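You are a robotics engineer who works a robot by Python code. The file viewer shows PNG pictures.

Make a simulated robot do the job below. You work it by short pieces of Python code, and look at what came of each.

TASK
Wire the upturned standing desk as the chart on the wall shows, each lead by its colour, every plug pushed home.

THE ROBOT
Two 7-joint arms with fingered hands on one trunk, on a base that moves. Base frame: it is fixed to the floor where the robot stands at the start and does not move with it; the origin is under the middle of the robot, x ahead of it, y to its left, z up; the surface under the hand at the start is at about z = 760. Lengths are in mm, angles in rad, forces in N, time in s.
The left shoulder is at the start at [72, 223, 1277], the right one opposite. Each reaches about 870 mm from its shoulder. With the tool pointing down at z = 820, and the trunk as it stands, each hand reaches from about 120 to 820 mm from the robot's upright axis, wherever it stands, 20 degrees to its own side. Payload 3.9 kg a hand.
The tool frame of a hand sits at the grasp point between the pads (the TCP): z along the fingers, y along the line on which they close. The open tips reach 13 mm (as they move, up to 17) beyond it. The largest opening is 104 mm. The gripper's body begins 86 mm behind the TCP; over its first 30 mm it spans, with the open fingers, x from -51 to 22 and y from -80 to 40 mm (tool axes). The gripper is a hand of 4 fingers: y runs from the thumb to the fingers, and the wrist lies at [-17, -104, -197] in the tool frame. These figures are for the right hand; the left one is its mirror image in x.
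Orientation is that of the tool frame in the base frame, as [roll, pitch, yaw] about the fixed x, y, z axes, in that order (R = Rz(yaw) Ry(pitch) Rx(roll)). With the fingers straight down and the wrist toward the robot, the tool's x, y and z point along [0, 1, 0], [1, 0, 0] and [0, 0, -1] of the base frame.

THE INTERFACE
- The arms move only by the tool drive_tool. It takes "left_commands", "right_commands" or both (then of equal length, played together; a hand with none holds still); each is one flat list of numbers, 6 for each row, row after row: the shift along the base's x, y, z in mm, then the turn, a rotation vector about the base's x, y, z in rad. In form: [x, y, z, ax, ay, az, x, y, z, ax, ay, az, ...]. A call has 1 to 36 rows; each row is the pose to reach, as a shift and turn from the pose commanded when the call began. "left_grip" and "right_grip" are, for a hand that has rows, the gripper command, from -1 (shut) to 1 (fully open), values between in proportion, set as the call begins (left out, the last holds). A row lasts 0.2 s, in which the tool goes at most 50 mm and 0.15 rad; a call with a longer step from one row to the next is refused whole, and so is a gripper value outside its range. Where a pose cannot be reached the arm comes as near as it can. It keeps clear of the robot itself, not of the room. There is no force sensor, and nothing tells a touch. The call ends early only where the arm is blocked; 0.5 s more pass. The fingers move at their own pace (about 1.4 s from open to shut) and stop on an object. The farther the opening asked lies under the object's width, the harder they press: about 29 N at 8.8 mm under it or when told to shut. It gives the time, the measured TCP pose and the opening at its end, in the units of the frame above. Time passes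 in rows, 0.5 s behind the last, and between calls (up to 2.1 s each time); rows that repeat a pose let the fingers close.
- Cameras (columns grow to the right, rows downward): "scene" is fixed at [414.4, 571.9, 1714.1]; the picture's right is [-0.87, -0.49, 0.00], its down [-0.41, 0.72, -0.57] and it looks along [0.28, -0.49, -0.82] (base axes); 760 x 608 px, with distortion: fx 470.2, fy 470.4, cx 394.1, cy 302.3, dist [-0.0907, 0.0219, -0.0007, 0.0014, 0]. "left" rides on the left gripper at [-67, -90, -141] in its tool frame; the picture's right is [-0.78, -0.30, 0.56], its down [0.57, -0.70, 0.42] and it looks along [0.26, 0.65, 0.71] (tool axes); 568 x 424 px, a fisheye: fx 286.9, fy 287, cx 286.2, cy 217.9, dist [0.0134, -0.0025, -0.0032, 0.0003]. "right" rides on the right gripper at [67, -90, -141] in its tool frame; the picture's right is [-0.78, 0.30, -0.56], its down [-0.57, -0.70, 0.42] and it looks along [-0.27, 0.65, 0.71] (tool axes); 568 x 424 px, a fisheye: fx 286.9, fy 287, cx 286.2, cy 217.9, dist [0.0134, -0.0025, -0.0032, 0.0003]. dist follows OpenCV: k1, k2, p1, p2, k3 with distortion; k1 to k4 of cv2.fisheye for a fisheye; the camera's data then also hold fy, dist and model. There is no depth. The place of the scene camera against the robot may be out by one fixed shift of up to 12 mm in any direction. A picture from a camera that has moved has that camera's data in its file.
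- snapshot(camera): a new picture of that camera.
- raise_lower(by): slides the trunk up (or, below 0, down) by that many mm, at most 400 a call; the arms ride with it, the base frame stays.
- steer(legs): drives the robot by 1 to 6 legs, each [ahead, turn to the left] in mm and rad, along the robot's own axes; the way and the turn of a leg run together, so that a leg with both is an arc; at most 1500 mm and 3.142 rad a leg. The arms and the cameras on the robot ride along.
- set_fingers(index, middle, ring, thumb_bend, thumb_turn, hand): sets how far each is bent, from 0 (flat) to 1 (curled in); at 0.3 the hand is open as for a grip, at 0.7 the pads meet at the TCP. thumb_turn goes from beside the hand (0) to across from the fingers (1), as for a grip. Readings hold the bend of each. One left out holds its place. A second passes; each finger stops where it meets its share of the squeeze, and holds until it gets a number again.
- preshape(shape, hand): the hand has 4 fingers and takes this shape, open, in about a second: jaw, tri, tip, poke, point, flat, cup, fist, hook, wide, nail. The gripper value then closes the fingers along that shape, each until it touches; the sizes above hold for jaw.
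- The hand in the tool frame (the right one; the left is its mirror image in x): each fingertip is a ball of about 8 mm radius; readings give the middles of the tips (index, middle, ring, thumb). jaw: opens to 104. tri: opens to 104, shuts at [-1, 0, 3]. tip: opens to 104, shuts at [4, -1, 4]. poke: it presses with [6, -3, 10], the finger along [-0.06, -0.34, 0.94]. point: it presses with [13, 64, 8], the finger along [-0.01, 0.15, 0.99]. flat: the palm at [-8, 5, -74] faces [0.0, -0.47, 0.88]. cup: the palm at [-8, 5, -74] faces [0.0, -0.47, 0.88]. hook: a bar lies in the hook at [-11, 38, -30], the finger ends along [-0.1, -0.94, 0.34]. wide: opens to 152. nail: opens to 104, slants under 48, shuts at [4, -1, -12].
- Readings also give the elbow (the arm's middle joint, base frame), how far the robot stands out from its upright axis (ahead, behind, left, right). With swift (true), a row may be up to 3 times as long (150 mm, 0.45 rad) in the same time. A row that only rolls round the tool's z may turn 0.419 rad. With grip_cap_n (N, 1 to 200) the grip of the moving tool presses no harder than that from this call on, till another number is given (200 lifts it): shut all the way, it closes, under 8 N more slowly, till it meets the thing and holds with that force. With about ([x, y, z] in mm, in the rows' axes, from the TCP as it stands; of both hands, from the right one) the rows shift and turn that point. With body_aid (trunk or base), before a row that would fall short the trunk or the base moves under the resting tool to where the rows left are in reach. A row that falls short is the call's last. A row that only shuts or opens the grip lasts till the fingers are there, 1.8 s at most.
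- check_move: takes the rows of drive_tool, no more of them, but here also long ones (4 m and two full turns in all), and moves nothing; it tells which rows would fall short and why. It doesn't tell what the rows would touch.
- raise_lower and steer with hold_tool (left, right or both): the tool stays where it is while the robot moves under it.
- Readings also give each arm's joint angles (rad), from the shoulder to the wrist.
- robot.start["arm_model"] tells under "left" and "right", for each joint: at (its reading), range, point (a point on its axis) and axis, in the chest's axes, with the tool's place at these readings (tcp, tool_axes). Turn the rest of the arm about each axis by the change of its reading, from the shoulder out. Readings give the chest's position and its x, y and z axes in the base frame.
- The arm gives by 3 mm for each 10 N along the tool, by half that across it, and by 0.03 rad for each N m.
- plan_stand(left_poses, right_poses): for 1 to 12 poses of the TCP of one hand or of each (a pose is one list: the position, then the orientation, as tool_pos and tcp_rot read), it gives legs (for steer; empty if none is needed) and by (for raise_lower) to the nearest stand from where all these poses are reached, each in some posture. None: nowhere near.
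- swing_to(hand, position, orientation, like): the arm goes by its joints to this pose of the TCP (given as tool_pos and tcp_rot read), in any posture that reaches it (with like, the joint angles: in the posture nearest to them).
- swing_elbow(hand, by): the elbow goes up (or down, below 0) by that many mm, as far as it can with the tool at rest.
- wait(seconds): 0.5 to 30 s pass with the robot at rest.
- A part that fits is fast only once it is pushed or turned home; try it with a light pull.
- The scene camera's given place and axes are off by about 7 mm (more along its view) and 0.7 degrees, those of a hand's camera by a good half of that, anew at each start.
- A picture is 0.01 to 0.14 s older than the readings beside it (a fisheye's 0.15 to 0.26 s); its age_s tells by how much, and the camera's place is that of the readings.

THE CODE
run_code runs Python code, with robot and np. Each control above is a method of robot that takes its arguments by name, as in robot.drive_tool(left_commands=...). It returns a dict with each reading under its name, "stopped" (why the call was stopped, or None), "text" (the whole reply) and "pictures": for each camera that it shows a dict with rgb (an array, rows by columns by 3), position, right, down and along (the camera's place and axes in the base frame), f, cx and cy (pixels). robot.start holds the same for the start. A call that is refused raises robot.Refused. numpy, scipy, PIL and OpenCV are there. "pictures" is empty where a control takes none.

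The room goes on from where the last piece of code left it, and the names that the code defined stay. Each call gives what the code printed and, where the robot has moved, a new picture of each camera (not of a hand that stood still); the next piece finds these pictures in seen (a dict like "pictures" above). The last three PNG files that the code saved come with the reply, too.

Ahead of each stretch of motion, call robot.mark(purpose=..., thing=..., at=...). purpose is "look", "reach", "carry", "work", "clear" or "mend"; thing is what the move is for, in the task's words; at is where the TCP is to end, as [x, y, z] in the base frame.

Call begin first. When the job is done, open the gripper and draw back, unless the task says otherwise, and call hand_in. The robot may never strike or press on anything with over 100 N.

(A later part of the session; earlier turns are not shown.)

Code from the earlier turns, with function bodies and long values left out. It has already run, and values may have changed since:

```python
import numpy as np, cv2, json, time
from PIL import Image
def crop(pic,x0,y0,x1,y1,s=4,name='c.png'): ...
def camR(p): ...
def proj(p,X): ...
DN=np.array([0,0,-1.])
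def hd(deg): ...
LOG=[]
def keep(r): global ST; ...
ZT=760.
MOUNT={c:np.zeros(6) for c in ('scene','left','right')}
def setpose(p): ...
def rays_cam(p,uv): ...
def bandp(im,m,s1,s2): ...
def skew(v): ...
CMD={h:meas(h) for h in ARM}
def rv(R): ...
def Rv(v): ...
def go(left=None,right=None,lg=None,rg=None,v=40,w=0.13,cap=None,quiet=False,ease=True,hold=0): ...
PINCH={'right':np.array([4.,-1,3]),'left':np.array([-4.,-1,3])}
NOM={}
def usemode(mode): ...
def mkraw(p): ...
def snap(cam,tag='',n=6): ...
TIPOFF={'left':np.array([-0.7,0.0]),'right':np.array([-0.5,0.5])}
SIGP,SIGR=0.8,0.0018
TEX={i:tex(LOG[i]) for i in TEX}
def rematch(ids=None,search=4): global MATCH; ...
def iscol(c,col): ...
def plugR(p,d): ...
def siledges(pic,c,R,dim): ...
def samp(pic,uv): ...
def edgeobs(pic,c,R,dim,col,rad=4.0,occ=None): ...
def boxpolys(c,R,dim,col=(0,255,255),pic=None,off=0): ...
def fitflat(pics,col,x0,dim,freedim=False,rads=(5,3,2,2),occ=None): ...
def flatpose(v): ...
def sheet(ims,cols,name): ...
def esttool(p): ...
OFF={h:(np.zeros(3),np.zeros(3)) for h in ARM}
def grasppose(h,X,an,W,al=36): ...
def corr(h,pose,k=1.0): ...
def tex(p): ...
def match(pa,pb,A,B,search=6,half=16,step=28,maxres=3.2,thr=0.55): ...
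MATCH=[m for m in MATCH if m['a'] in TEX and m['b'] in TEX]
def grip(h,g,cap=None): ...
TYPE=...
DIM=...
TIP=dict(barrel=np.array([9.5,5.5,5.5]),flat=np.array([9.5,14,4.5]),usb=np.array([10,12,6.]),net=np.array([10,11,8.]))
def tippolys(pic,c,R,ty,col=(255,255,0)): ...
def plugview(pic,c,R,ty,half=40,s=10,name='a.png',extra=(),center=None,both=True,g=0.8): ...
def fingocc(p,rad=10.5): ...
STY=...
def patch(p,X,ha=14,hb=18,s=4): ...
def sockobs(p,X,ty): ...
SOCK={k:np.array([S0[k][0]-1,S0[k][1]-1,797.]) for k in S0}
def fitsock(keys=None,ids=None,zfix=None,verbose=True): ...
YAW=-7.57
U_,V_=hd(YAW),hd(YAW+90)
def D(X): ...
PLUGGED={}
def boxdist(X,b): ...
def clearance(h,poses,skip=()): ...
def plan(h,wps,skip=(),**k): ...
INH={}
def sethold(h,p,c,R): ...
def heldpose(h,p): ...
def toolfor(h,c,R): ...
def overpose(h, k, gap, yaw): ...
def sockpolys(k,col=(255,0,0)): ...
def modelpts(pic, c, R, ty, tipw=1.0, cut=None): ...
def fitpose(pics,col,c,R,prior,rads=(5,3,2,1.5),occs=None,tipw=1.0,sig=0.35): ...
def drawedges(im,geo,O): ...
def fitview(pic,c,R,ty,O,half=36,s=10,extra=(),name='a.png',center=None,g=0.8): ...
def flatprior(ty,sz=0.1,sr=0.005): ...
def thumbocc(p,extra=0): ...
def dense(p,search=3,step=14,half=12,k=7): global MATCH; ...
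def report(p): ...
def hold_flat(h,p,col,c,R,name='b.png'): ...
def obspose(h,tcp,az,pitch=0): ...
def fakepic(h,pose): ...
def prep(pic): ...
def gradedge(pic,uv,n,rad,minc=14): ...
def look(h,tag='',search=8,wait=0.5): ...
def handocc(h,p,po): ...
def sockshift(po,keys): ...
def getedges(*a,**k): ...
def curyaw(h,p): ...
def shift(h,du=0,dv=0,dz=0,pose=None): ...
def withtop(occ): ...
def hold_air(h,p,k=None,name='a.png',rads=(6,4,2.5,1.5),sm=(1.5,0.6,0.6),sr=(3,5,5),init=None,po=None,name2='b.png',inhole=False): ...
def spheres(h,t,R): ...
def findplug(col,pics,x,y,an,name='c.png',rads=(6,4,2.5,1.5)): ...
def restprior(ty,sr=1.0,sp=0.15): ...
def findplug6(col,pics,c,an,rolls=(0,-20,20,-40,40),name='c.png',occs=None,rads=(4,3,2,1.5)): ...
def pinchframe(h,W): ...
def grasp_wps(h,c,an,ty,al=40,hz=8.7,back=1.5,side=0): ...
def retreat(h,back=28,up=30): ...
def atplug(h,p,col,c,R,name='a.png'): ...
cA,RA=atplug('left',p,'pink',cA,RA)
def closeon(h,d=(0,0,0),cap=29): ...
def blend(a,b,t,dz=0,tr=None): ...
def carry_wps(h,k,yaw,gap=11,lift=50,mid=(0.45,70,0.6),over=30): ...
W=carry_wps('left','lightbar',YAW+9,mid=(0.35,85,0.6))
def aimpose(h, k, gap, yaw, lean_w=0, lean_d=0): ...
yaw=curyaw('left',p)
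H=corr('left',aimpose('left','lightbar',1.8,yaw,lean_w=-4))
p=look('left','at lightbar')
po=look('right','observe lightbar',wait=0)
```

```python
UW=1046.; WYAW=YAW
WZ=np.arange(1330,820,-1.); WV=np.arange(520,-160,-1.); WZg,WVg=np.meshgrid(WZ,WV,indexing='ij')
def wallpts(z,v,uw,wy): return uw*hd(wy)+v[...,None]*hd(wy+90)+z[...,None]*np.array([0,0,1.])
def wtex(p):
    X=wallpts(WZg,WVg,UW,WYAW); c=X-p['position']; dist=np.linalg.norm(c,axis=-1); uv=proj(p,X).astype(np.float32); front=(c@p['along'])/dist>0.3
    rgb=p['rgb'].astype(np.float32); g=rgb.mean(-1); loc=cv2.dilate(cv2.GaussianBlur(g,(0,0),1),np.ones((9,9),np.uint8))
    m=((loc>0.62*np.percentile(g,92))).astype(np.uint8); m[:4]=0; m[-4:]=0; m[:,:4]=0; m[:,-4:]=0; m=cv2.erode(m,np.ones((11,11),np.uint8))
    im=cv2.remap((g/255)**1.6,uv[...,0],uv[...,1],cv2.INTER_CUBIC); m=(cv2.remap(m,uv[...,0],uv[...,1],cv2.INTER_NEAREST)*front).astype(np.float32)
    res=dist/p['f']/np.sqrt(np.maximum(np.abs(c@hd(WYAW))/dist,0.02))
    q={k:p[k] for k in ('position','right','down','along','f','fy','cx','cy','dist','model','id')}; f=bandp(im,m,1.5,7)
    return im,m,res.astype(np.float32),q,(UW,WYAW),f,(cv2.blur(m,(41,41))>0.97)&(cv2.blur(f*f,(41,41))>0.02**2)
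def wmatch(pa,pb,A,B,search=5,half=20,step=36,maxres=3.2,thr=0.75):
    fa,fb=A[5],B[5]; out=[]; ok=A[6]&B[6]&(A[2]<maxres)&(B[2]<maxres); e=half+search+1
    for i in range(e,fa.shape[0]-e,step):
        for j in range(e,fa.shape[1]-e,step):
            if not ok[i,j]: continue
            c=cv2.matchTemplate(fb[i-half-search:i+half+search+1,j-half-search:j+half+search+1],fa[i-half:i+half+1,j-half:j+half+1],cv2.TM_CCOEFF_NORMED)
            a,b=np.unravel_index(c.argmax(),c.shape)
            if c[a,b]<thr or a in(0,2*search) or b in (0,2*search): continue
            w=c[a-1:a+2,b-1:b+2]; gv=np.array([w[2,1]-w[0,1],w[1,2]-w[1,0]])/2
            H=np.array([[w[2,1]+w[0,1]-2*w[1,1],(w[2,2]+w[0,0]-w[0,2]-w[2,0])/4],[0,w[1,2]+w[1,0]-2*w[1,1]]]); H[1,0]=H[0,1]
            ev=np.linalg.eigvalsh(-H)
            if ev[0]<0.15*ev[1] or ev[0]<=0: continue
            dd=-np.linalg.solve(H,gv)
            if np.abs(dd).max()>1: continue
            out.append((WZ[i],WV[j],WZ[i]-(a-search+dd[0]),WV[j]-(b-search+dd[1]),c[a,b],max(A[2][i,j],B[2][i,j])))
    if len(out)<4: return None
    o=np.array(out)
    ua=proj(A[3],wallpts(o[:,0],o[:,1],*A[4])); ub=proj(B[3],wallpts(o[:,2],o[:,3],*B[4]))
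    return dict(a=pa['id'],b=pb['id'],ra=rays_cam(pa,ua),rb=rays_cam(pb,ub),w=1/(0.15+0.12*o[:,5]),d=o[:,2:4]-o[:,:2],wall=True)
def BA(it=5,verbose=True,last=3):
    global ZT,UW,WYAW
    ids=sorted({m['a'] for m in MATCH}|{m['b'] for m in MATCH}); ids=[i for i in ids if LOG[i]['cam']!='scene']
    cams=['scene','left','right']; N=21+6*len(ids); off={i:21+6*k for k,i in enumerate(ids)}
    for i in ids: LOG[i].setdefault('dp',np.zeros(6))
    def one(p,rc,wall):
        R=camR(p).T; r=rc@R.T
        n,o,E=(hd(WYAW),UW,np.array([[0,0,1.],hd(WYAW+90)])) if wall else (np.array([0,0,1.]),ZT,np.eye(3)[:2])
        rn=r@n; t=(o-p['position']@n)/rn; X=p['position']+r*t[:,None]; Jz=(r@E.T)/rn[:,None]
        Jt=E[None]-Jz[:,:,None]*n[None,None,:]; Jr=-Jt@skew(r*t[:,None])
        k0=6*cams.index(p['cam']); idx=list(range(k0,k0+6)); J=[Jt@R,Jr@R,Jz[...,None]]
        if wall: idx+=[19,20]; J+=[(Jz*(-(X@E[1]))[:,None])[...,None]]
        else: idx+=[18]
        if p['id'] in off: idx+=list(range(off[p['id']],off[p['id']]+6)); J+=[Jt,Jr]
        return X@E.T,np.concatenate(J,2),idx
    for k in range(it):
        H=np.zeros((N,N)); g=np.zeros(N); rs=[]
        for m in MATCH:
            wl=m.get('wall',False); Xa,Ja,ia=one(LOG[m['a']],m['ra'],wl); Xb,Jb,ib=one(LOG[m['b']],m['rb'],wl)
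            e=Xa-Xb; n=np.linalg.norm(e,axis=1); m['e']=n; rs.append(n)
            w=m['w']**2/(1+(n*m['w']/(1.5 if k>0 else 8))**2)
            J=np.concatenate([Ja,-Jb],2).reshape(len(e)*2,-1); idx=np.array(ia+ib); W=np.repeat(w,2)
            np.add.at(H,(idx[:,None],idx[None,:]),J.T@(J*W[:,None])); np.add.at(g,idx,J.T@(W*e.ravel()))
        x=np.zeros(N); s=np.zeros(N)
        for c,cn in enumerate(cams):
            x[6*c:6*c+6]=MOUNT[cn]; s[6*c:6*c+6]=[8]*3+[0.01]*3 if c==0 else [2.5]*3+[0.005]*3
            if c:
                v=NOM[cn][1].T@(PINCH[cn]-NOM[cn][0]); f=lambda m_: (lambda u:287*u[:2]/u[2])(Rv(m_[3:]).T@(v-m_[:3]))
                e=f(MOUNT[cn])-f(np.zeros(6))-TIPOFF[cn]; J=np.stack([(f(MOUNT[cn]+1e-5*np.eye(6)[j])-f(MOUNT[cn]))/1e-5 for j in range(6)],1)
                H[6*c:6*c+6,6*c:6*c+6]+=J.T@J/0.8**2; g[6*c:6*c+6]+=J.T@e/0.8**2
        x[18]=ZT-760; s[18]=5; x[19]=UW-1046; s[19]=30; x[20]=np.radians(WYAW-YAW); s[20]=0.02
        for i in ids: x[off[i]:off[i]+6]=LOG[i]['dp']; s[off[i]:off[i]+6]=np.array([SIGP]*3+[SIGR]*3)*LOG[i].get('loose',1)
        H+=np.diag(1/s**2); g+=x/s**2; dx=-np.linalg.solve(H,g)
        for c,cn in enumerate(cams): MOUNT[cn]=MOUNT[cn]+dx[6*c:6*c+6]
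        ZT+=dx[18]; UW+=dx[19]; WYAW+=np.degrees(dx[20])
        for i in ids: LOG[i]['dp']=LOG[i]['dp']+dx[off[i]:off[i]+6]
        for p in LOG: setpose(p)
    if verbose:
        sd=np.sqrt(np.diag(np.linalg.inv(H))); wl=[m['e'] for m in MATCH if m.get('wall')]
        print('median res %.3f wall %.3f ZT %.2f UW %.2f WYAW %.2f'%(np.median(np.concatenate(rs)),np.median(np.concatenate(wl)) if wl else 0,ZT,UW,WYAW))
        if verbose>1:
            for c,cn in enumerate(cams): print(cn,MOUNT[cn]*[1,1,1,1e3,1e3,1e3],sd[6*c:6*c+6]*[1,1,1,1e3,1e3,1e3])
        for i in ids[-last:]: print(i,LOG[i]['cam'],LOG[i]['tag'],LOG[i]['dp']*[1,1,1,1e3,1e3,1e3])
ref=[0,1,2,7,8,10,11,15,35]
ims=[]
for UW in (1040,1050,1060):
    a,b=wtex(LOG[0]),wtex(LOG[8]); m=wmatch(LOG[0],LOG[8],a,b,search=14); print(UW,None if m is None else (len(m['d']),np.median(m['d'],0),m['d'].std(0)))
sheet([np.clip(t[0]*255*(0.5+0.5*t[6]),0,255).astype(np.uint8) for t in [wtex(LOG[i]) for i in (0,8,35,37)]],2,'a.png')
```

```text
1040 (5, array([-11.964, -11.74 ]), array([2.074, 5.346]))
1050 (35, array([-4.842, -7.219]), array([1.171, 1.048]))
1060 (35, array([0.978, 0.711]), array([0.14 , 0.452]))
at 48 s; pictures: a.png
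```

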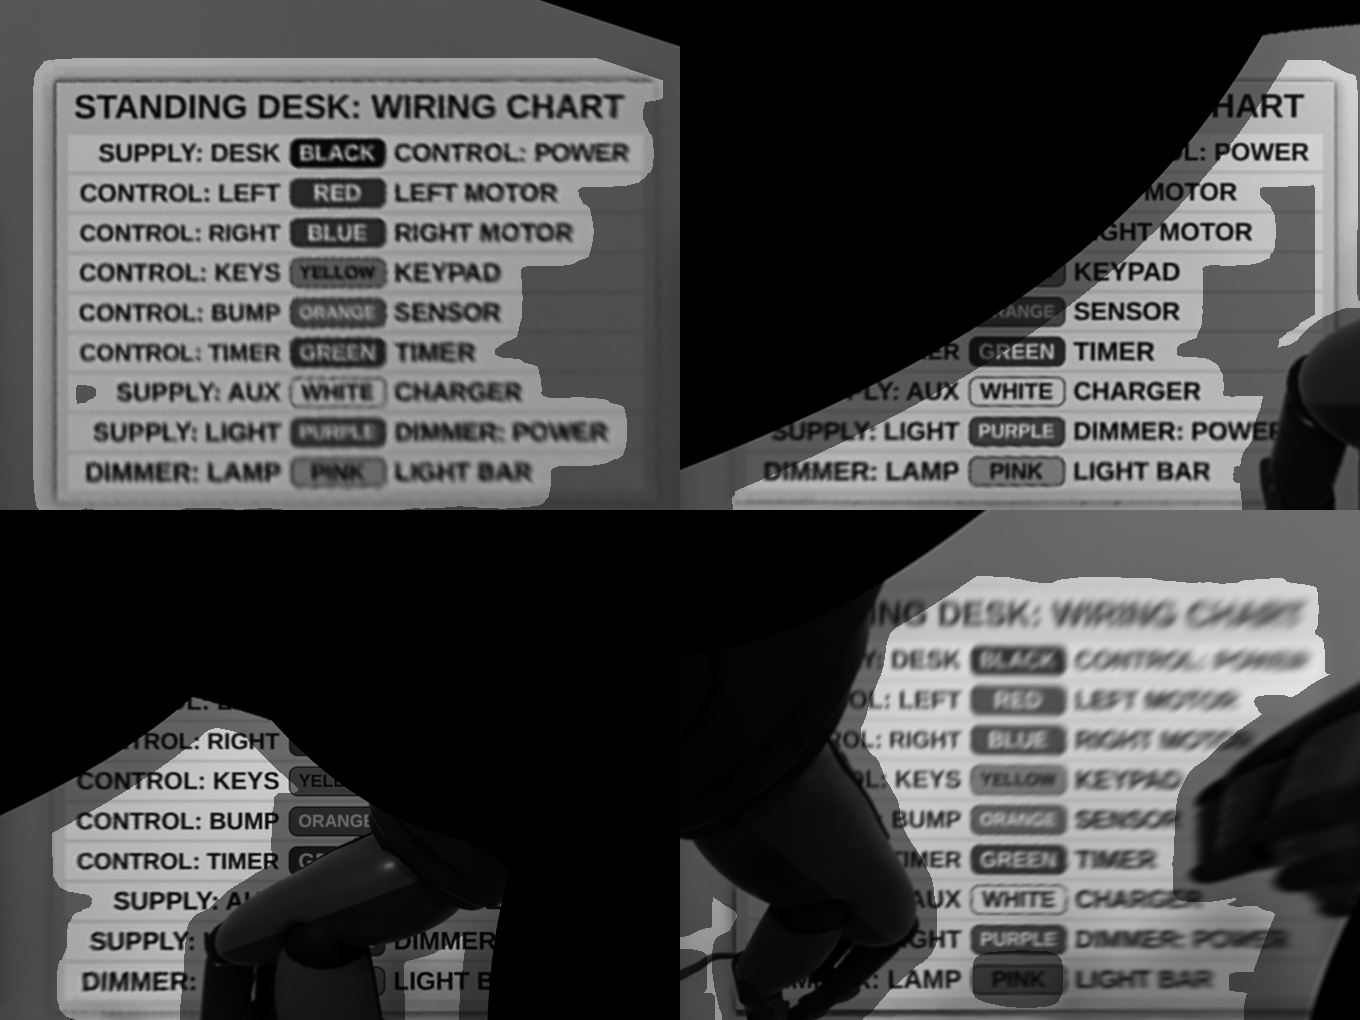

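```python
UW=1059.
WTEX={}
def wallmatch(p,search=4,k=4):
    global MATCH
    i=p['id']; T=wtex(p); MATCH=[m for m in MATCH if not(m.get('wall') and m['b']==i)]
    sc=sorted([(((T[6][::5,::5]&U[6][::5,::5])/np.maximum(np.maximum(U[2][::5,::5],T[2][::5,::5]),1.0)**2).sum(),j) for j,U in WTEX.items() if j!=i],reverse=True)
    for s_,j in sc[:k]:
        m=wmatch(LOG[j],p,WTEX[j],T,search=search)
        if m: MATCH.append(m)
    return T
def dropview(i):
    global MATCH
    MATCH=[m for m in MATCH if i not in(m['a'],m['b'])]; TEX.pop(i,None); WTEX.pop(i,None)
for i in (18,23,24,26,27,29,31,17,34): dropview(i)
for i in (0,7,8,10,11,1,2,15,35,21): WTEX[i]=wallmatch(LOG[i])
for i in (22,36,37,38,16,33): wallmatch(LOG[i])
BA(verbose=2,last=8)
def dense(p,search=3,step=14,half=12,k=7):
    global MATCH
    i=p['id']; TEX[i]=T=tex(p); MATCH=[m for m in MATCH if m.get('wall') or i not in(m['a'],m['b'])]
    good=(T[1]>0)&(T[2]<2.6); sc=[]
    for j,U in TEX.items():
        if j!=i and (LOG[j].get('key',True)): sc.append((((good[::6,::6]&(U[1][::6,::6]>0))/np.maximum(np.maximum(U[2][::6,::6],T[2][::6,::6]),0.9)**2).sum(),j))
    for s_,j in sorted(sc,reverse=True)[:k]:
        m=match(LOG[j],p,TEX[j],T,search=search,step=step,half=half,thr=0.6)
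        if m: m['w']=m['w']*0.7; MATCH.append(m)
def look(h,tag='',search=7,wait=0.5,key=False):
    if wait: keep(robot.wait(seconds=wait))
    p=snap(h,tag); p['cmd']=CMD[h]; p['key']=key; low=p['position'][2]<900
    dense(p,search=search,step=20,half=16,k=4); wallmatch(p,search=search,k=3); BA(it=3,verbose=0)
    dense(p,step=14 if low else 22,half=12 if low else 16,k=6); wallmatch(p,search=3); BA(it=3,verbose=0); report(p)
    if not key: TEX.pop(p['id'])
    return p
for i in (36,37,38,22): LOG[i]['key']=False
dense(LOG[37]); wallmatch(LOG[37]); BA(); report(LOG[37])
KEYS=lambda:[i for i in TEX if LOG[i].get('key',True)]
fitsock(['lightbar'],ids=[0,10,35],zfix=36); fitsock(['s_aux','s_light','s_desk','lmotor','c_power','c_left'],ids=KEYS(),zfix=36)
hold_flat('left',LOG[34],'pink',np.array([700.9,373.1,ZT+6.5]),plugR(hd(-86),DN),name=None)
c,R=hold_air('left',LOG[37],'lightbar',po=sockshift(LOG[38],['s_aux']),sr=(3,5,10))
```

```text
median res 0.195 wall 0.207 ZT 760.70 UW 1058.92 WYAW -7.52
scene [ 5.123 -1.403 -0.696 -8.015  1.944 -7.615] [0.519 0.349 1.114 0.178 0.429 0.605]
left [ 0.514 -2.076 -0.487 -7.788  1.419 -2.513] [0.34  0.285 0.558 0.698 0.622 0.668]
right [ 0.47   1.228  4.524  2.904 -4.722 -3.469] [0.363 0.365 0.587 0.846 0.84  0.919]
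20 right observe d_lamp [ 0.663 -0.518 -0.708  0.036  0.04   0.403]
21 left over d_lamp [-0.138 -0.264  1.042  0.387  0.198  1.075]
22 left at d_lamp [ 0.14  -0.676  0.232  0.154  1.702  0.963]
33 left at pinkA [ 0.338 -0.567  0.902  0.678 -0.437 -0.598]
35 right observe lightbar [ 0.19   0.723 -0.016  0.094  0.368 -0.141]
36 left over lightbar [-0.449  0.531 -0.609 -1.192 -0.378 -2.336]
37 left at lightbar [-0.108 -0.356  0.226  0.108 -0.409 -1.23 ]
38 right observe lightbar [ 0.192  0.751 -0.034  0.081  0.408 -0.085]
median res 0.196 wall 0.209 ZT 760.72 UW 1058.90 WYAW -7.52
36 left over lightbar [-0.432  0.489 -0.681 -1.379 -0.458 -2.34 ]
37 left at lightbar [-0.08  -0.31   0.225  0.153 -0.443 -1.35 ]
38 right observe lightbar [ 0.184  0.76  -0.041  0.114  0.392 -0.097]
view 37 at lightbar n [37, 11, 6, 18, 6, 61, 34, 33, 30] res 0.26 ZT 760.72 dp [-0.08  -0.31   0.225  0.153 -0.443 -1.35 ] est-cmd [-1.284 -0.508 -0.191] [-2.034  2.17   0.211] read-cmd [-0.502  0.521 -1.186]
lightbar [1058.151  297.755  796.73 ] h 36.01 [(0, 0.16), (10, 0.13), (35, 0.26)] [6.5 7.5]
s_aux [920.364 280.585 796.738] h 36.01 [(0, 0.07), (7, 0.08), (8, 0.01), (10, 0.02), (11, 0.05), (15, 0.06), (16, 0.08), (33, 0.09), (35, 0.24)] [5.8 6. ]
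s_light [914.487 236.084 796.74 ] h 36.02 [(0, 0.04), (7, 0.03), (8, 0.02), (10, 0.04), (11, 0.05), (15, 0.09), (16, 0.08), (33, 0.11), (35, 0.24)] [5.2 5.5]
s_desk [908.523 191.62  796.736] h 36.01 [(0, 0.07), (7, 0.09), (8, 0.02), (10, 0.04), (11, 0.03), (15, 0.05), (16, 0.05), (33, 0.11), (35, 0.19)] [5.8 5.8]
lmotor [922.873 451.11  796.728] h 36.00 [(0, 0.09), (15, 0.14), (16, 0.06), (33, 0.15)] [ 5.5 14.5]
c_power [887.697  33.458 796.722] h 36.00 [(0, 0.06), (2, 0.04), (7, 0.08), (8, 0.09), (10, 0.08), (11, 0.06), (35, 0.14)] [6.  6.2]
c_left [882.206  -8.034 796.72 ] h 36.00 [(0, 0.01), (2, 0.07), (7, 0.14), (8, 0.04), (10, 0.09), (11, 0.02), (35, 0.18)] [ 5.2 15. ]
in hand [-1.364 -1.082  7.663] tips in plug frame [ -1.188 -12.792  -5.045] [-1.129 14.22  -4.878]
 flat fit [700.553 372.832 767.095] yaw -85.9 tilt [-0.487 -0.489] res 0.14 [53]
 socket residuals in observer [[-0.17, -0.17]]
 own res 0.13 [52] turn in hand [-1.4 -1.  -5.3] slip [ 0.56 -0.24 -0.5 ] sd tip [0.08 0.3  0.65] sd rot [1.5 1.2 0.7]
    tip-socket: u 3.38 v 1.14 up 2.89 gap under body 11.89 lean u 4.5 v 1.7 deg yaw-desk 9.9
 two res 0.19 [51, 7] turn in hand [-0.8 -1.5 -5.7] slip [ 0.64 -0.63  0.2 ] sd tip [0.08 0.3  0.64] sd rot [1.4 1.2 0.7]
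    tip-socket: u 2.82 v 1.24 up 2.97 gap under body 11.97 lean u 5.0 v 1.5 deg yaw-desk 9.3
at 48 s; pictures: b.png, a.png
```

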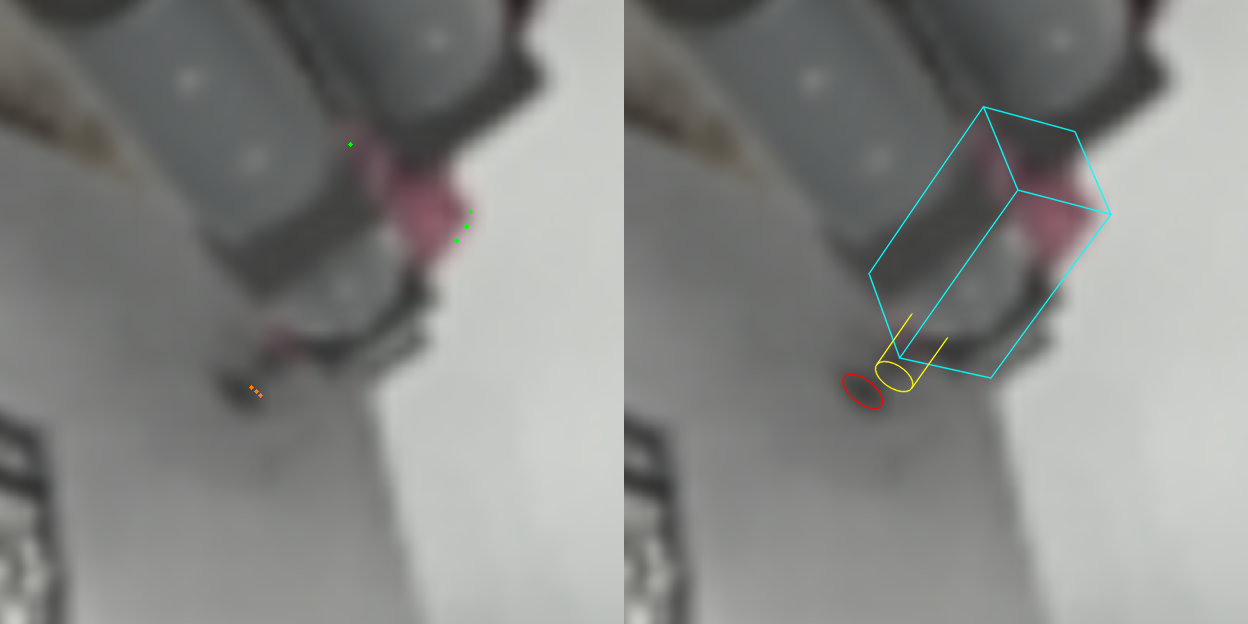

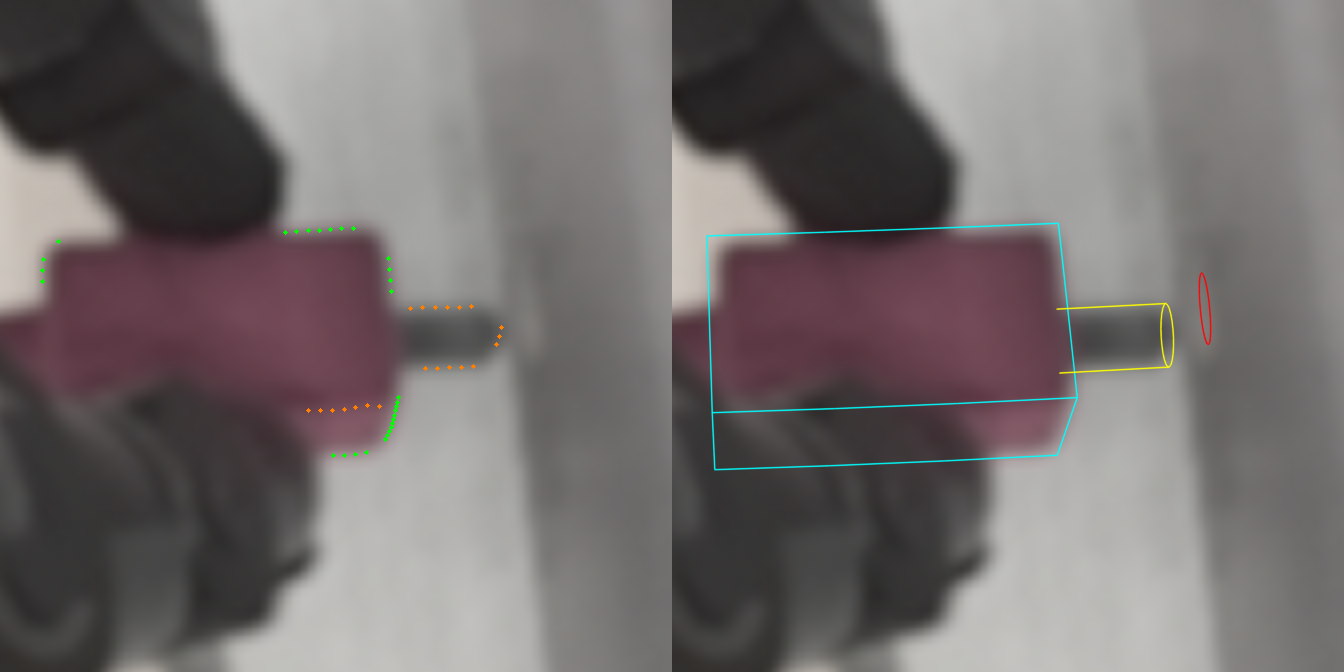

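```python
def stretch(p,center,half,lo=None,hi=None):
    c=np.round(proj(p,center)).astype(int); roi=p['rgb'][c[1]-half:c[1]+half,c[0]-half:c[0]+half].astype(float)
    lo=np.percentile(roi,3) if lo is None else lo; hi=np.percentile(roi,80) if hi is None else hi
    q=dict(p); q['rgb']=np.clip((p['rgb'].astype(float)-lo)/(hi-lo)*255,0,255).astype(np.uint8); return q
po8=snap('right',n=24); 
for k in ('position','right','down','along'): po8[k]=LOG[38][k]
q=sockshift(po8,['s_aux']); q=stretch(q,SOCK['lightbar'],8,55,115)
a=plugview(q,c,R,'barrel',14,24,name=None,extra=sockpolys('lightbar'),center=SOCK['lightbar']+[0,0,8],g=1)
c36,R36=hold_air('left',LOG[36],'lightbar',sr=(3,5,10),name=None)
q=stretch(sockshift(LOG[35],['s_aux']),SOCK['lightbar'],8,60,120)
b=plugview(q,c36,R36,'barrel',14,24,name=None,extra=sockpolys('lightbar'),center=SOCK['lightbar']+[0,0,12],g=1)
Image.fromarray(np.vstack([a,b])).save('a.png')
t,Rt=esttool(LOG[37]); INH['left']=(Rt.T@(c-t),Rt.T@R)
```

```text
socket residuals in observer [[-0.17, -0.17]]
 own res 0.09 [54] turn in hand [ -1.7   2.7 -10.8] slip [ 0.79  0.25 -0.12] sd tip [0.11 0.28 0.63] sd rot [1.5 1.1 0.6]
    tip-socket: u -4.82 v -4.03 up 9.33 gap under body 18.33 lean u -1.0 v -11.1 deg yaw-desk 10.2
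 socket residuals in observer [[-0.16, -0.18]]
at 48 s; pictures: a.png
```

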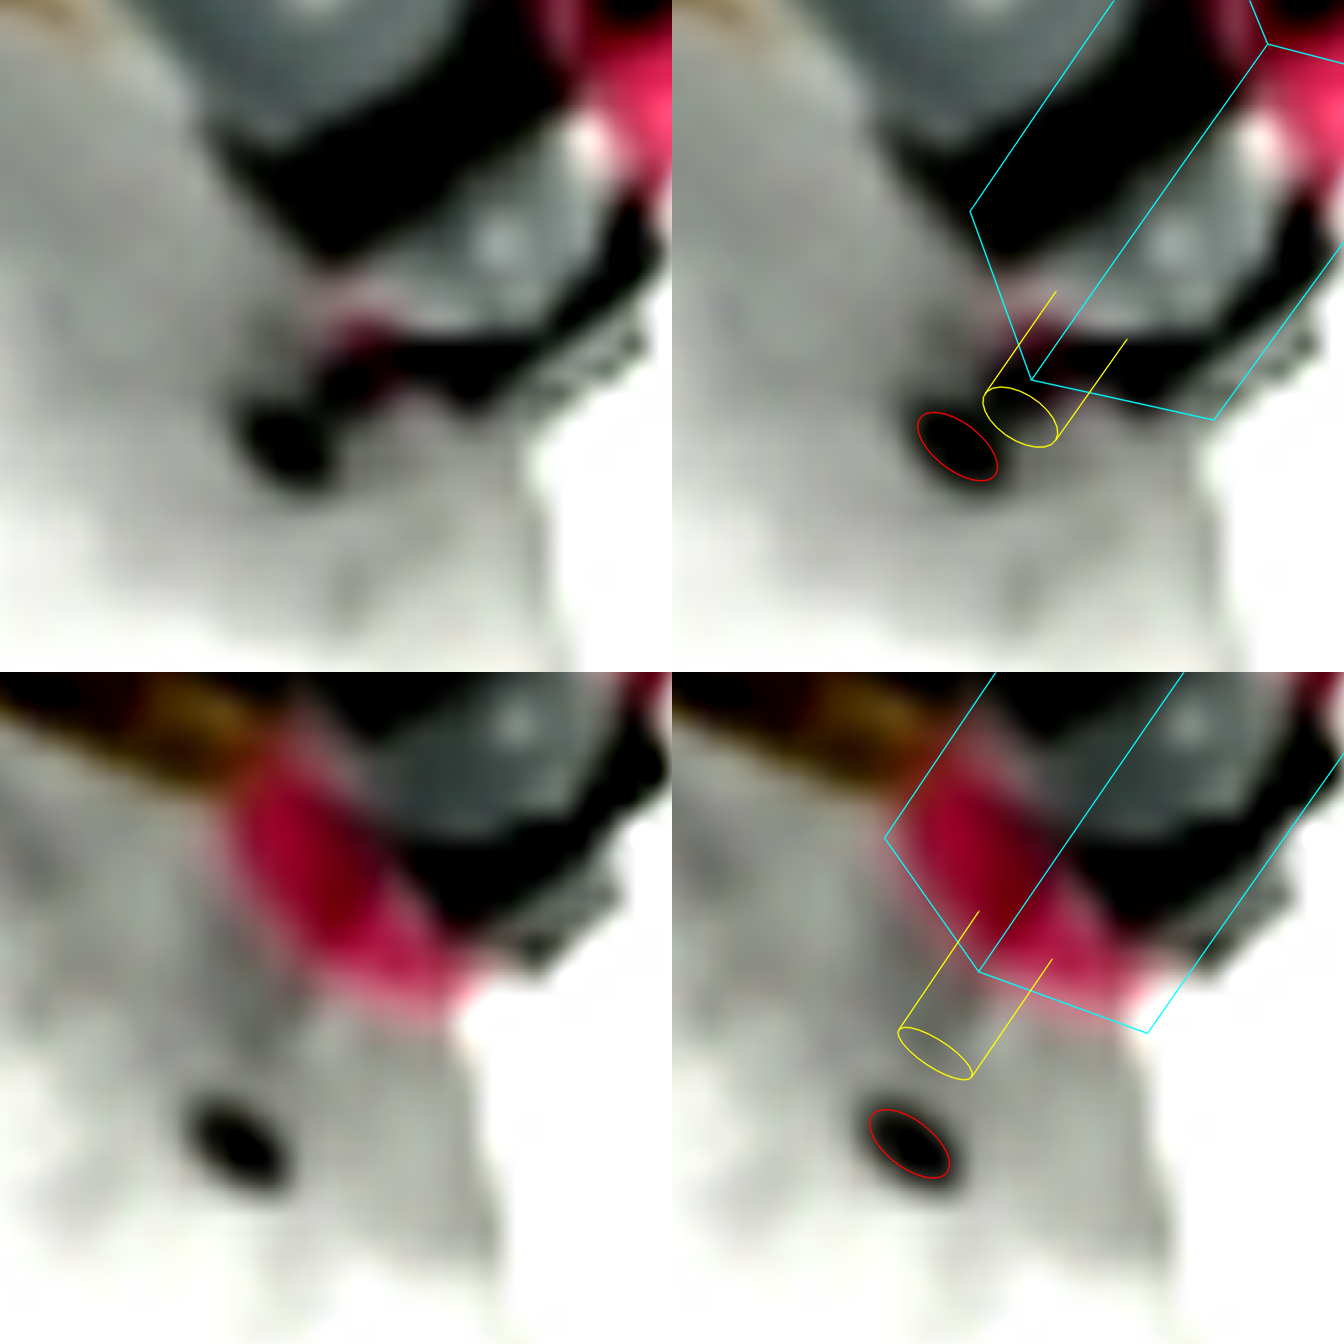

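```python
def turnabout(pose,X,rvec): Q=Rv(rvec); return (X+Q@(pose[0]-X),Q@pose[1])
def lean(h,pose,X,du,dv):
    # change the plug's lean (deg; + = its metal end toward +u, +v) about the point X
    return turnabout(pose,X,np.radians(-du*V_+dv*U_))
tipX=c+R[:,0]*23-OFF['left'][0]
A=lean('left',CMD['left'],tipX,-2,-2.0)
robot.mark(purpose='work',thing='push pink plug into LIGHT BAR',at=shift('left',-2.1,-1.3,-12)[0].tolist())
go(left=[shift('left',-2.1,-1.3,-1.3,A)],v=2.0,w=0.02,ease=False,quiet=True)
go(left=[shift('left',0,0,-5.5)],v=2.0,ease=False)
p=look('left','in lightbar')
c,R=hold_air('left',p,'lightbar',sr=(3,5,10))
```

```text
left t 49.6 pos [1053.4  297.4  824.1] err [-0.576 -0.73   2.138] [-0.002 -0.003  0.004] open 11.6 tips [-8.1, 11.1, 4.2] [1.1, -14.0, 2.1] q [0.578, 0.627, -0.208, 0.979, 1.829, -0.592, -2.215] elbow [536.5, 392.7, 1004.7] chest z 1181.4
view 41 in lightbar n [34, 15, 7, 15, 14, 62, 35, 36, 32] res 0.24 ZT 760.61 dp [ 0.142  1.14   0.766  0.038 -1.312 -1.053] est-cmd [-1.728 -1.58   0.901] [-3.803 -4.006  0.103] read-cmd [-1.376 -2.53  -0.562]
 own res 0.09 [37] turn in hand [-1.2 -2.8 -2.4] slip [ 0.53  0.03 -0.4 ] sd tip [0.11 0.38 0.83] sd rot [1.7 1.6 0.9]
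    tip-socket: u 2.09 v -0.79 up -1.20 gap under body 7.80 lean u 4.1 v 2.9 deg yaw-desk 9.6
at 50 s; pictures: scene, left, a.png
```

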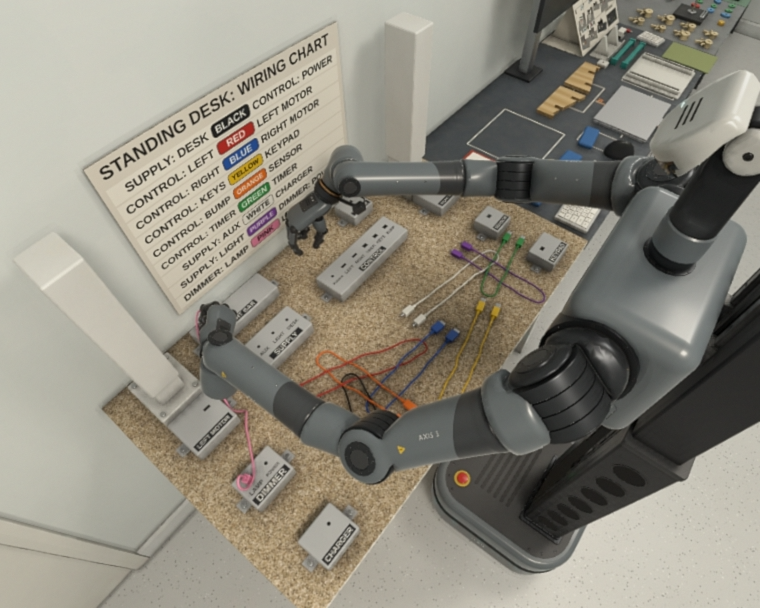

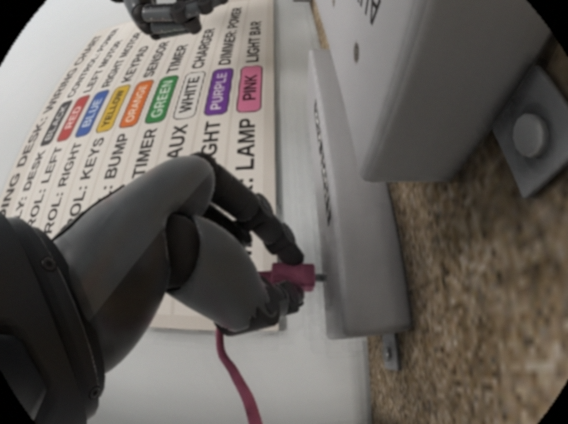

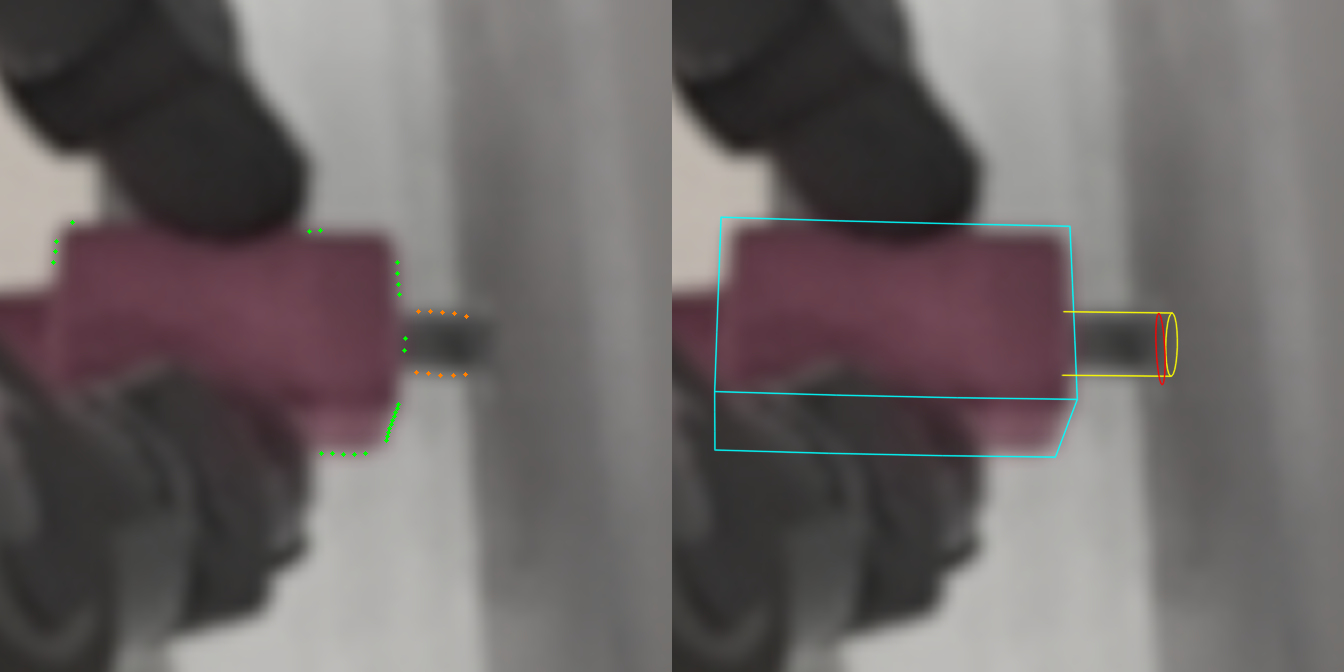

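```python
def pushstep(h,k,dz,du=0,dv=0,lu=0,lv=0,tag='in'):
    A=lean(h,CMD[h],SOCK[k]-OFF[h][0],lu,lv)
    go(**{h:[shift(h,du,dv,-dz,A)]},v=2.2,w=0.025,ease=False)
    p=look(h,tag+' '+k); c,R=hold_air(h,p,k,sr=(3,5,10),inhole=True); return p,c,R
p,c,R=pushstep('left','lightbar',6,dv=0.8,lu=-1,lv=-4)
```

```text
left t 51.0 pos [1055.   298.4  820.8] err [ 0.224 -2.278  4.669] [-0.003 -0.008 -0.003] open 9.9 tips [-8.1, 11.1, 4.2] [3.6, -12.4, 0.9] q [0.613, 0.599, -0.15, 0.88, 1.883, -0.665, -2.265] elbow [548.5, 385.5, 1008.2] chest z 1181.8
view 42 in lightbar n [33, 9, 7, 6, 69, 40, 43, 32] res 0.24 ZT 760.60 dp [-0.519 -0.386  0.025 -0.024  0.469 -0.913] est-cmd [-1.757 -2.461  3.951] [-3.542 -7.43  -3.475] read-cmd [-0.176 -1.678  4.069]
 own res 0.20 [44] turn in hand [ 2.1 -0.3  1.6] slip [ 1.45 -0.09  0.36] sd tip [0.12 0.19 0.37] sd rot [1.4 1.2 0.6]
    tip-socket: u 0.34 v 0.07 up -3.29 gap under body 5.71 lean u 0.3 v 2.4 deg yaw-desk 6.3
at 51 s; pictures: scene, left, a.png
```

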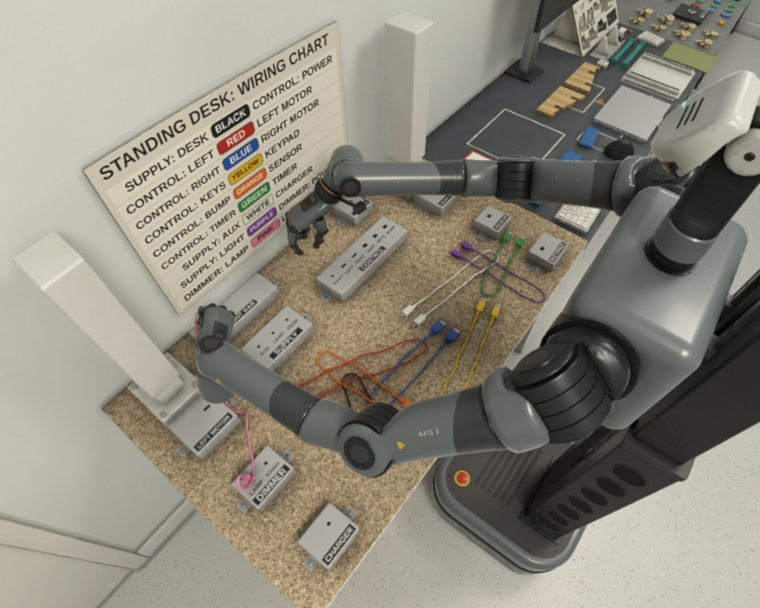

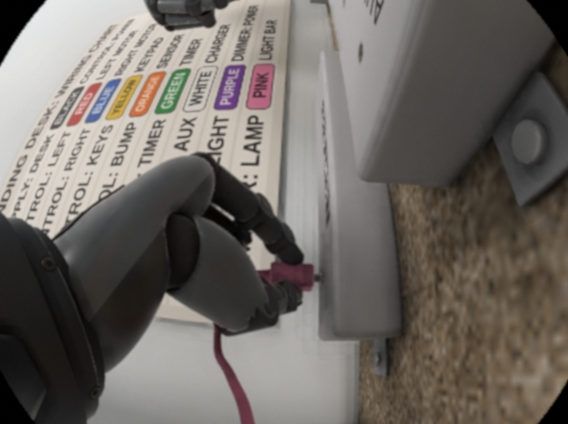

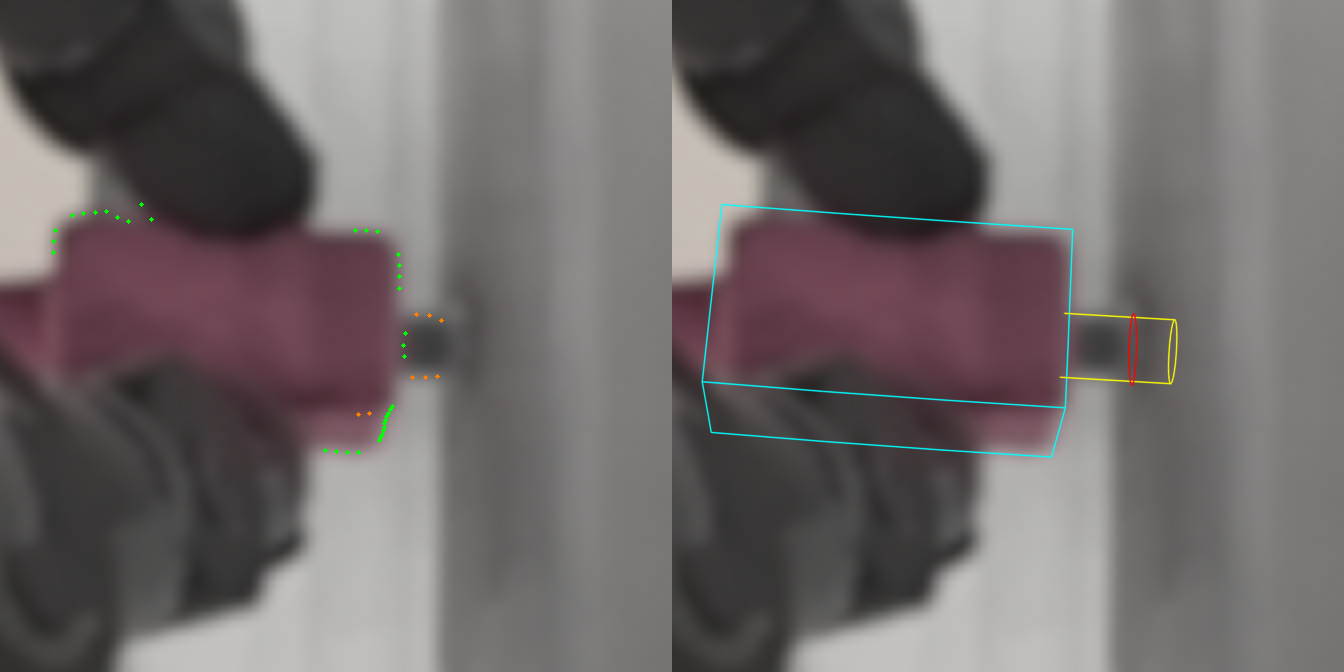

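```python
p,c,R=pushstep('left','lightbar',6.5,dv=0.7,lv=-2.5)
print('camera over box top',p['position'][2]-ZT-36,D(p['position']))
```

```text
left t 52.7 pos [1054.1  300.6  815.3] err [-0.903 -1.782  5.681] [-0.006 -0.007  0.001] open 10.0 tips [-8.1, 11.1, 4.2] [2.2, -12.3, 1.3] q [0.639, 0.576, -0.099, 0.799, 1.92, -0.71, -2.321] elbow [553.2, 374.3, 1013.0] chest z 1181.7
view 43 in lightbar n [30, 9, 9, 9, 70, 42, 43, 33] res 0.23 ZT 760.55 dp [ 0.222 -0.302  0.288  0.785  0.638 -1.134] est-cmd [-1.636 -2.264  5.919] [-6.568 -7.48   0.785] read-cmd [-1.103 -1.882  5.581]
 own res 0.07 [17] turn in hand [0.1 1.3 0.7] slip [1.06 0.37 0.33] sd tip [0.16 0.34 0.6 ] sd rot [1.6 2.3 1.3]
    tip-socket: u -0.07 v 0.02 up -8.31 gap under body 0.69 lean u -1.2 v -1.4 deg yaw-desk 8.5
camera over box top 12.6502043710409 [828.838 478.945]
at 53 s; pictures: scene, left, a.png
```

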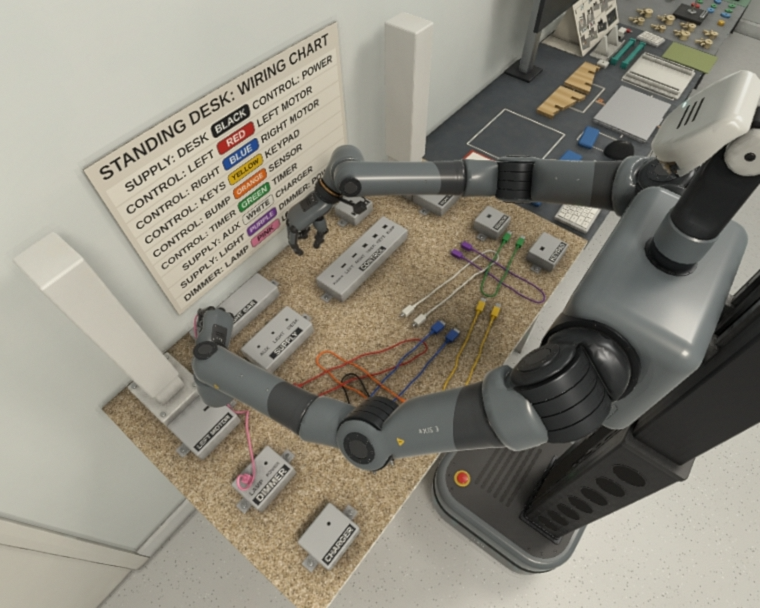

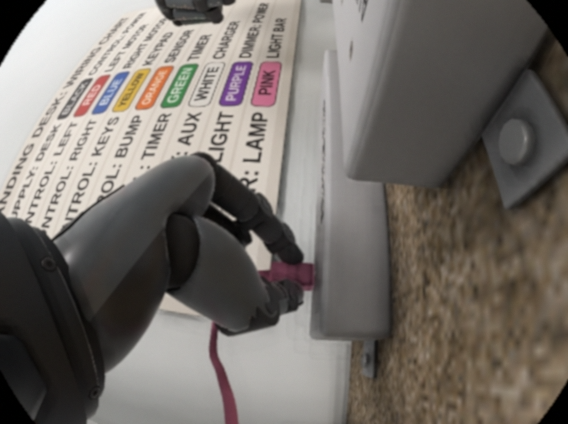

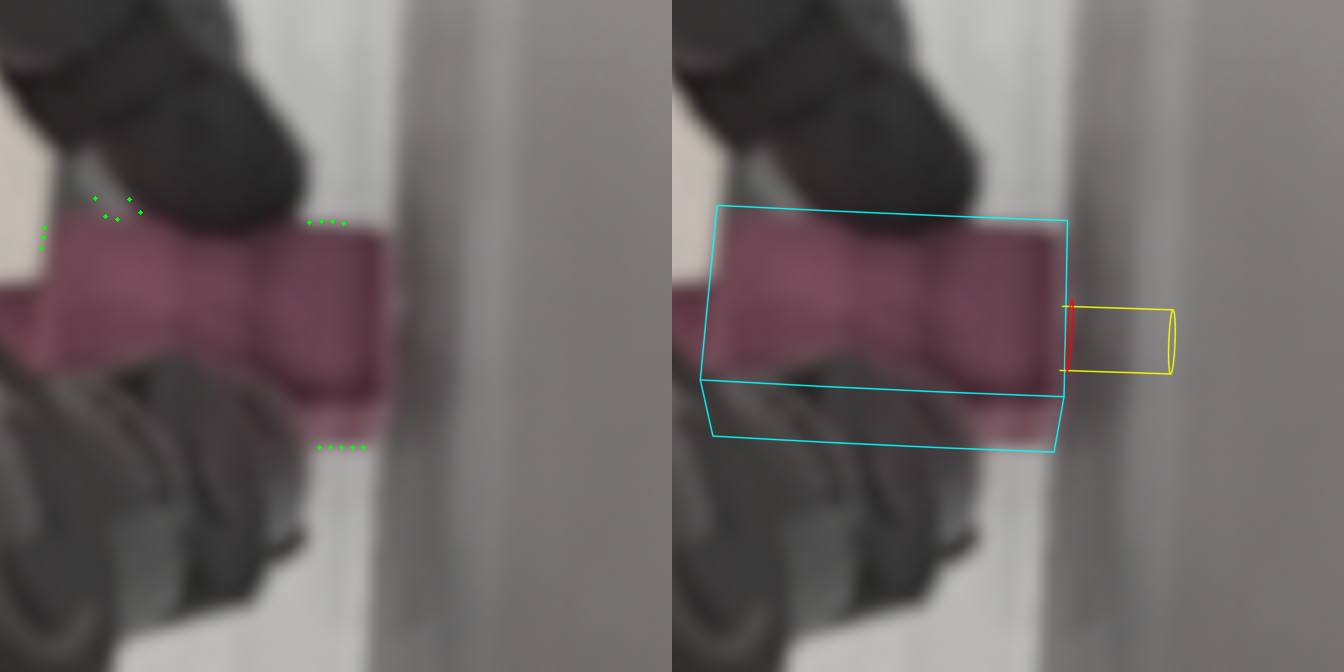

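```python
p,c,R=pushstep('left','lightbar',2.5,dv=0.2)
```

```text
left t 53.9 pos [1054.2  300.8  814.9] err [-0.829 -1.78   7.781] [-0.006 -0.011  0.001] open 9.9 tips [-8.1, 11.1, 4.2] [1.7, -11.5, 1.4] q [0.646, 0.571, -0.093, 0.782, 1.922, -0.719, -2.337] elbow [554.0, 375.3, 1011.4] chest z 1181.1
view 44 in lightbar n [31, 9, 70, 41, 44, 31] res 0.22 ZT 760.53 dp [-0.325  0.263  0.214  0.366  0.245 -0.377] est-cmd [-1.365 -2.172  8.047] [ -6.    -10.075  -0.088] read-cmd [-0.829 -1.78   7.781]
 own res 0.06 [16] turn in hand [0.2 2.3 1. ] slip [1.34 0.11 0.3 ] sd tip [0.15 0.33 0.61] sd rot [1.6 2.3 1.3]
    tip-socket: u -0.11 v 0.22 up -8.53 gap under body 0.47 lean u -2.0 v -1.2 deg yaw-desk 8.3
at 54 s; pictures: scene, a.png
```

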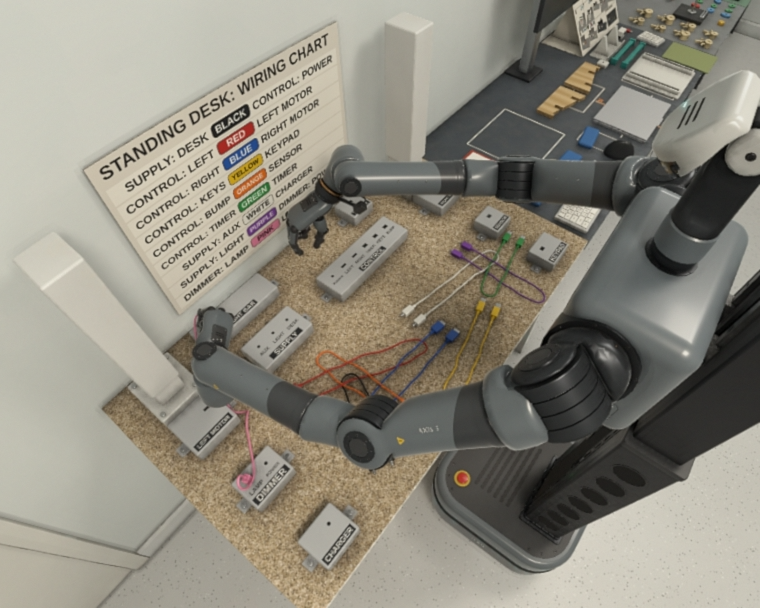

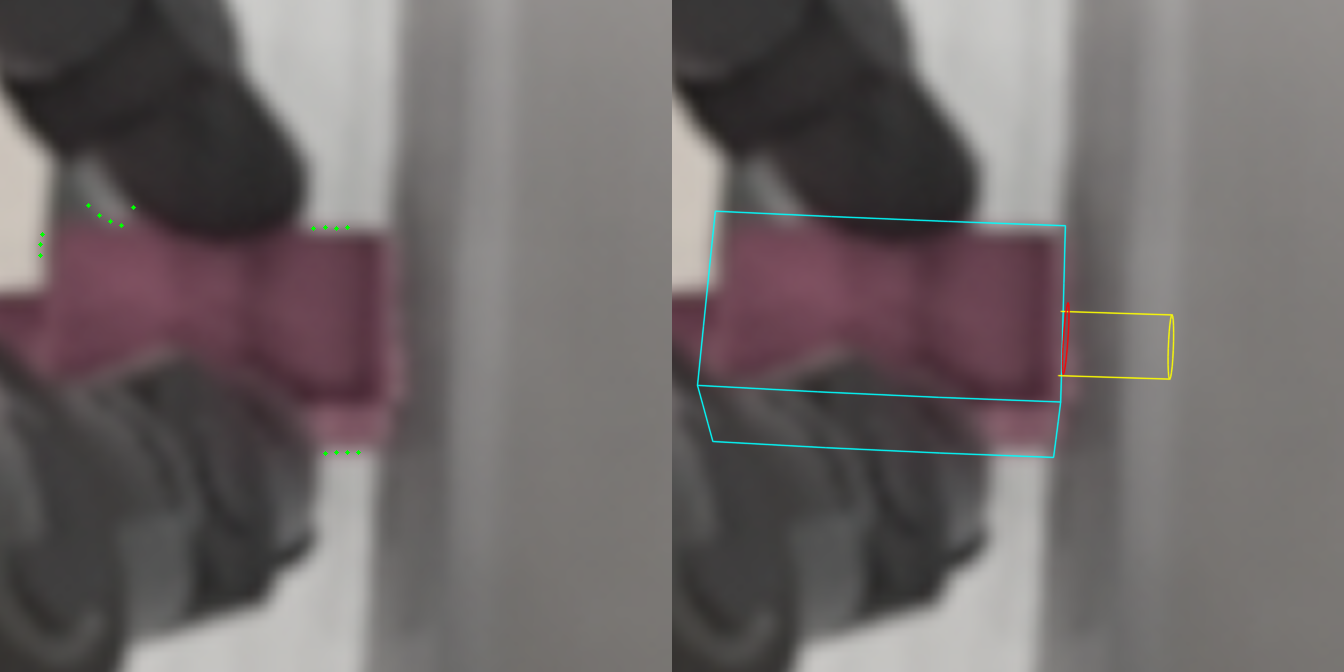

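```python
PLUGGED['lightbar']='pink'
for i in (36,38,41,42,43): dropview(i)
def fitdims(col,items,dims,tips=None):
    ty=TYPE[col]
    for dm in dims:
        DIM[ty]=np.array(dm,float); s=[]
        for ids,x,y,an,cl in items:
            (c,R),inf=fitpose([LOG[i] for i in ids],cl,np.array([x,y,ZT+dm[2]/2]),plugR(hd(an),DN),flatprior(ty),rads=(3,2,1.5),tipw=0)
            e=np.concatenate([[((proj(p,c+R@o[0])-o[2])@o[1]) for o in ob] for p,ob in inf['O']]); s.append(np.mean(np.minimum(np.abs(e),1)))
        print(dm,np.round(s,3),np.mean(s).round(3))
items=[((15,16,33,20,35,10),806.5,319,62,'red'),((16,33,20,35,10),773.5,341.5,60,'red'),((11,8,2),603,18.5,-103,'blue')]
fitdims('red',items,[(28,20,12),(28,19,12),(28,20,11),(28,20,13),(27,20,12),(28,21,11),(28,19,13)])
```

```text
(28, 20, 12) [0.293 0.418 0.278] 0.33
(28, 19, 12) [0.343 0.464 0.341] 0.383
(28, 20, 11) [0.317 0.46  0.279] 0.352
(28, 20, 13) [0.48  0.54  0.334] 0.451
(27, 20, 12) [0.269 0.405 0.296] 0.324
(28, 21, 11) [0.343 0.453 0.447] 0.414
(28, 19, 13) [0.421 0.479 0.296] 0.399
at 54 s; pictures: none, as the robot has not moved
```

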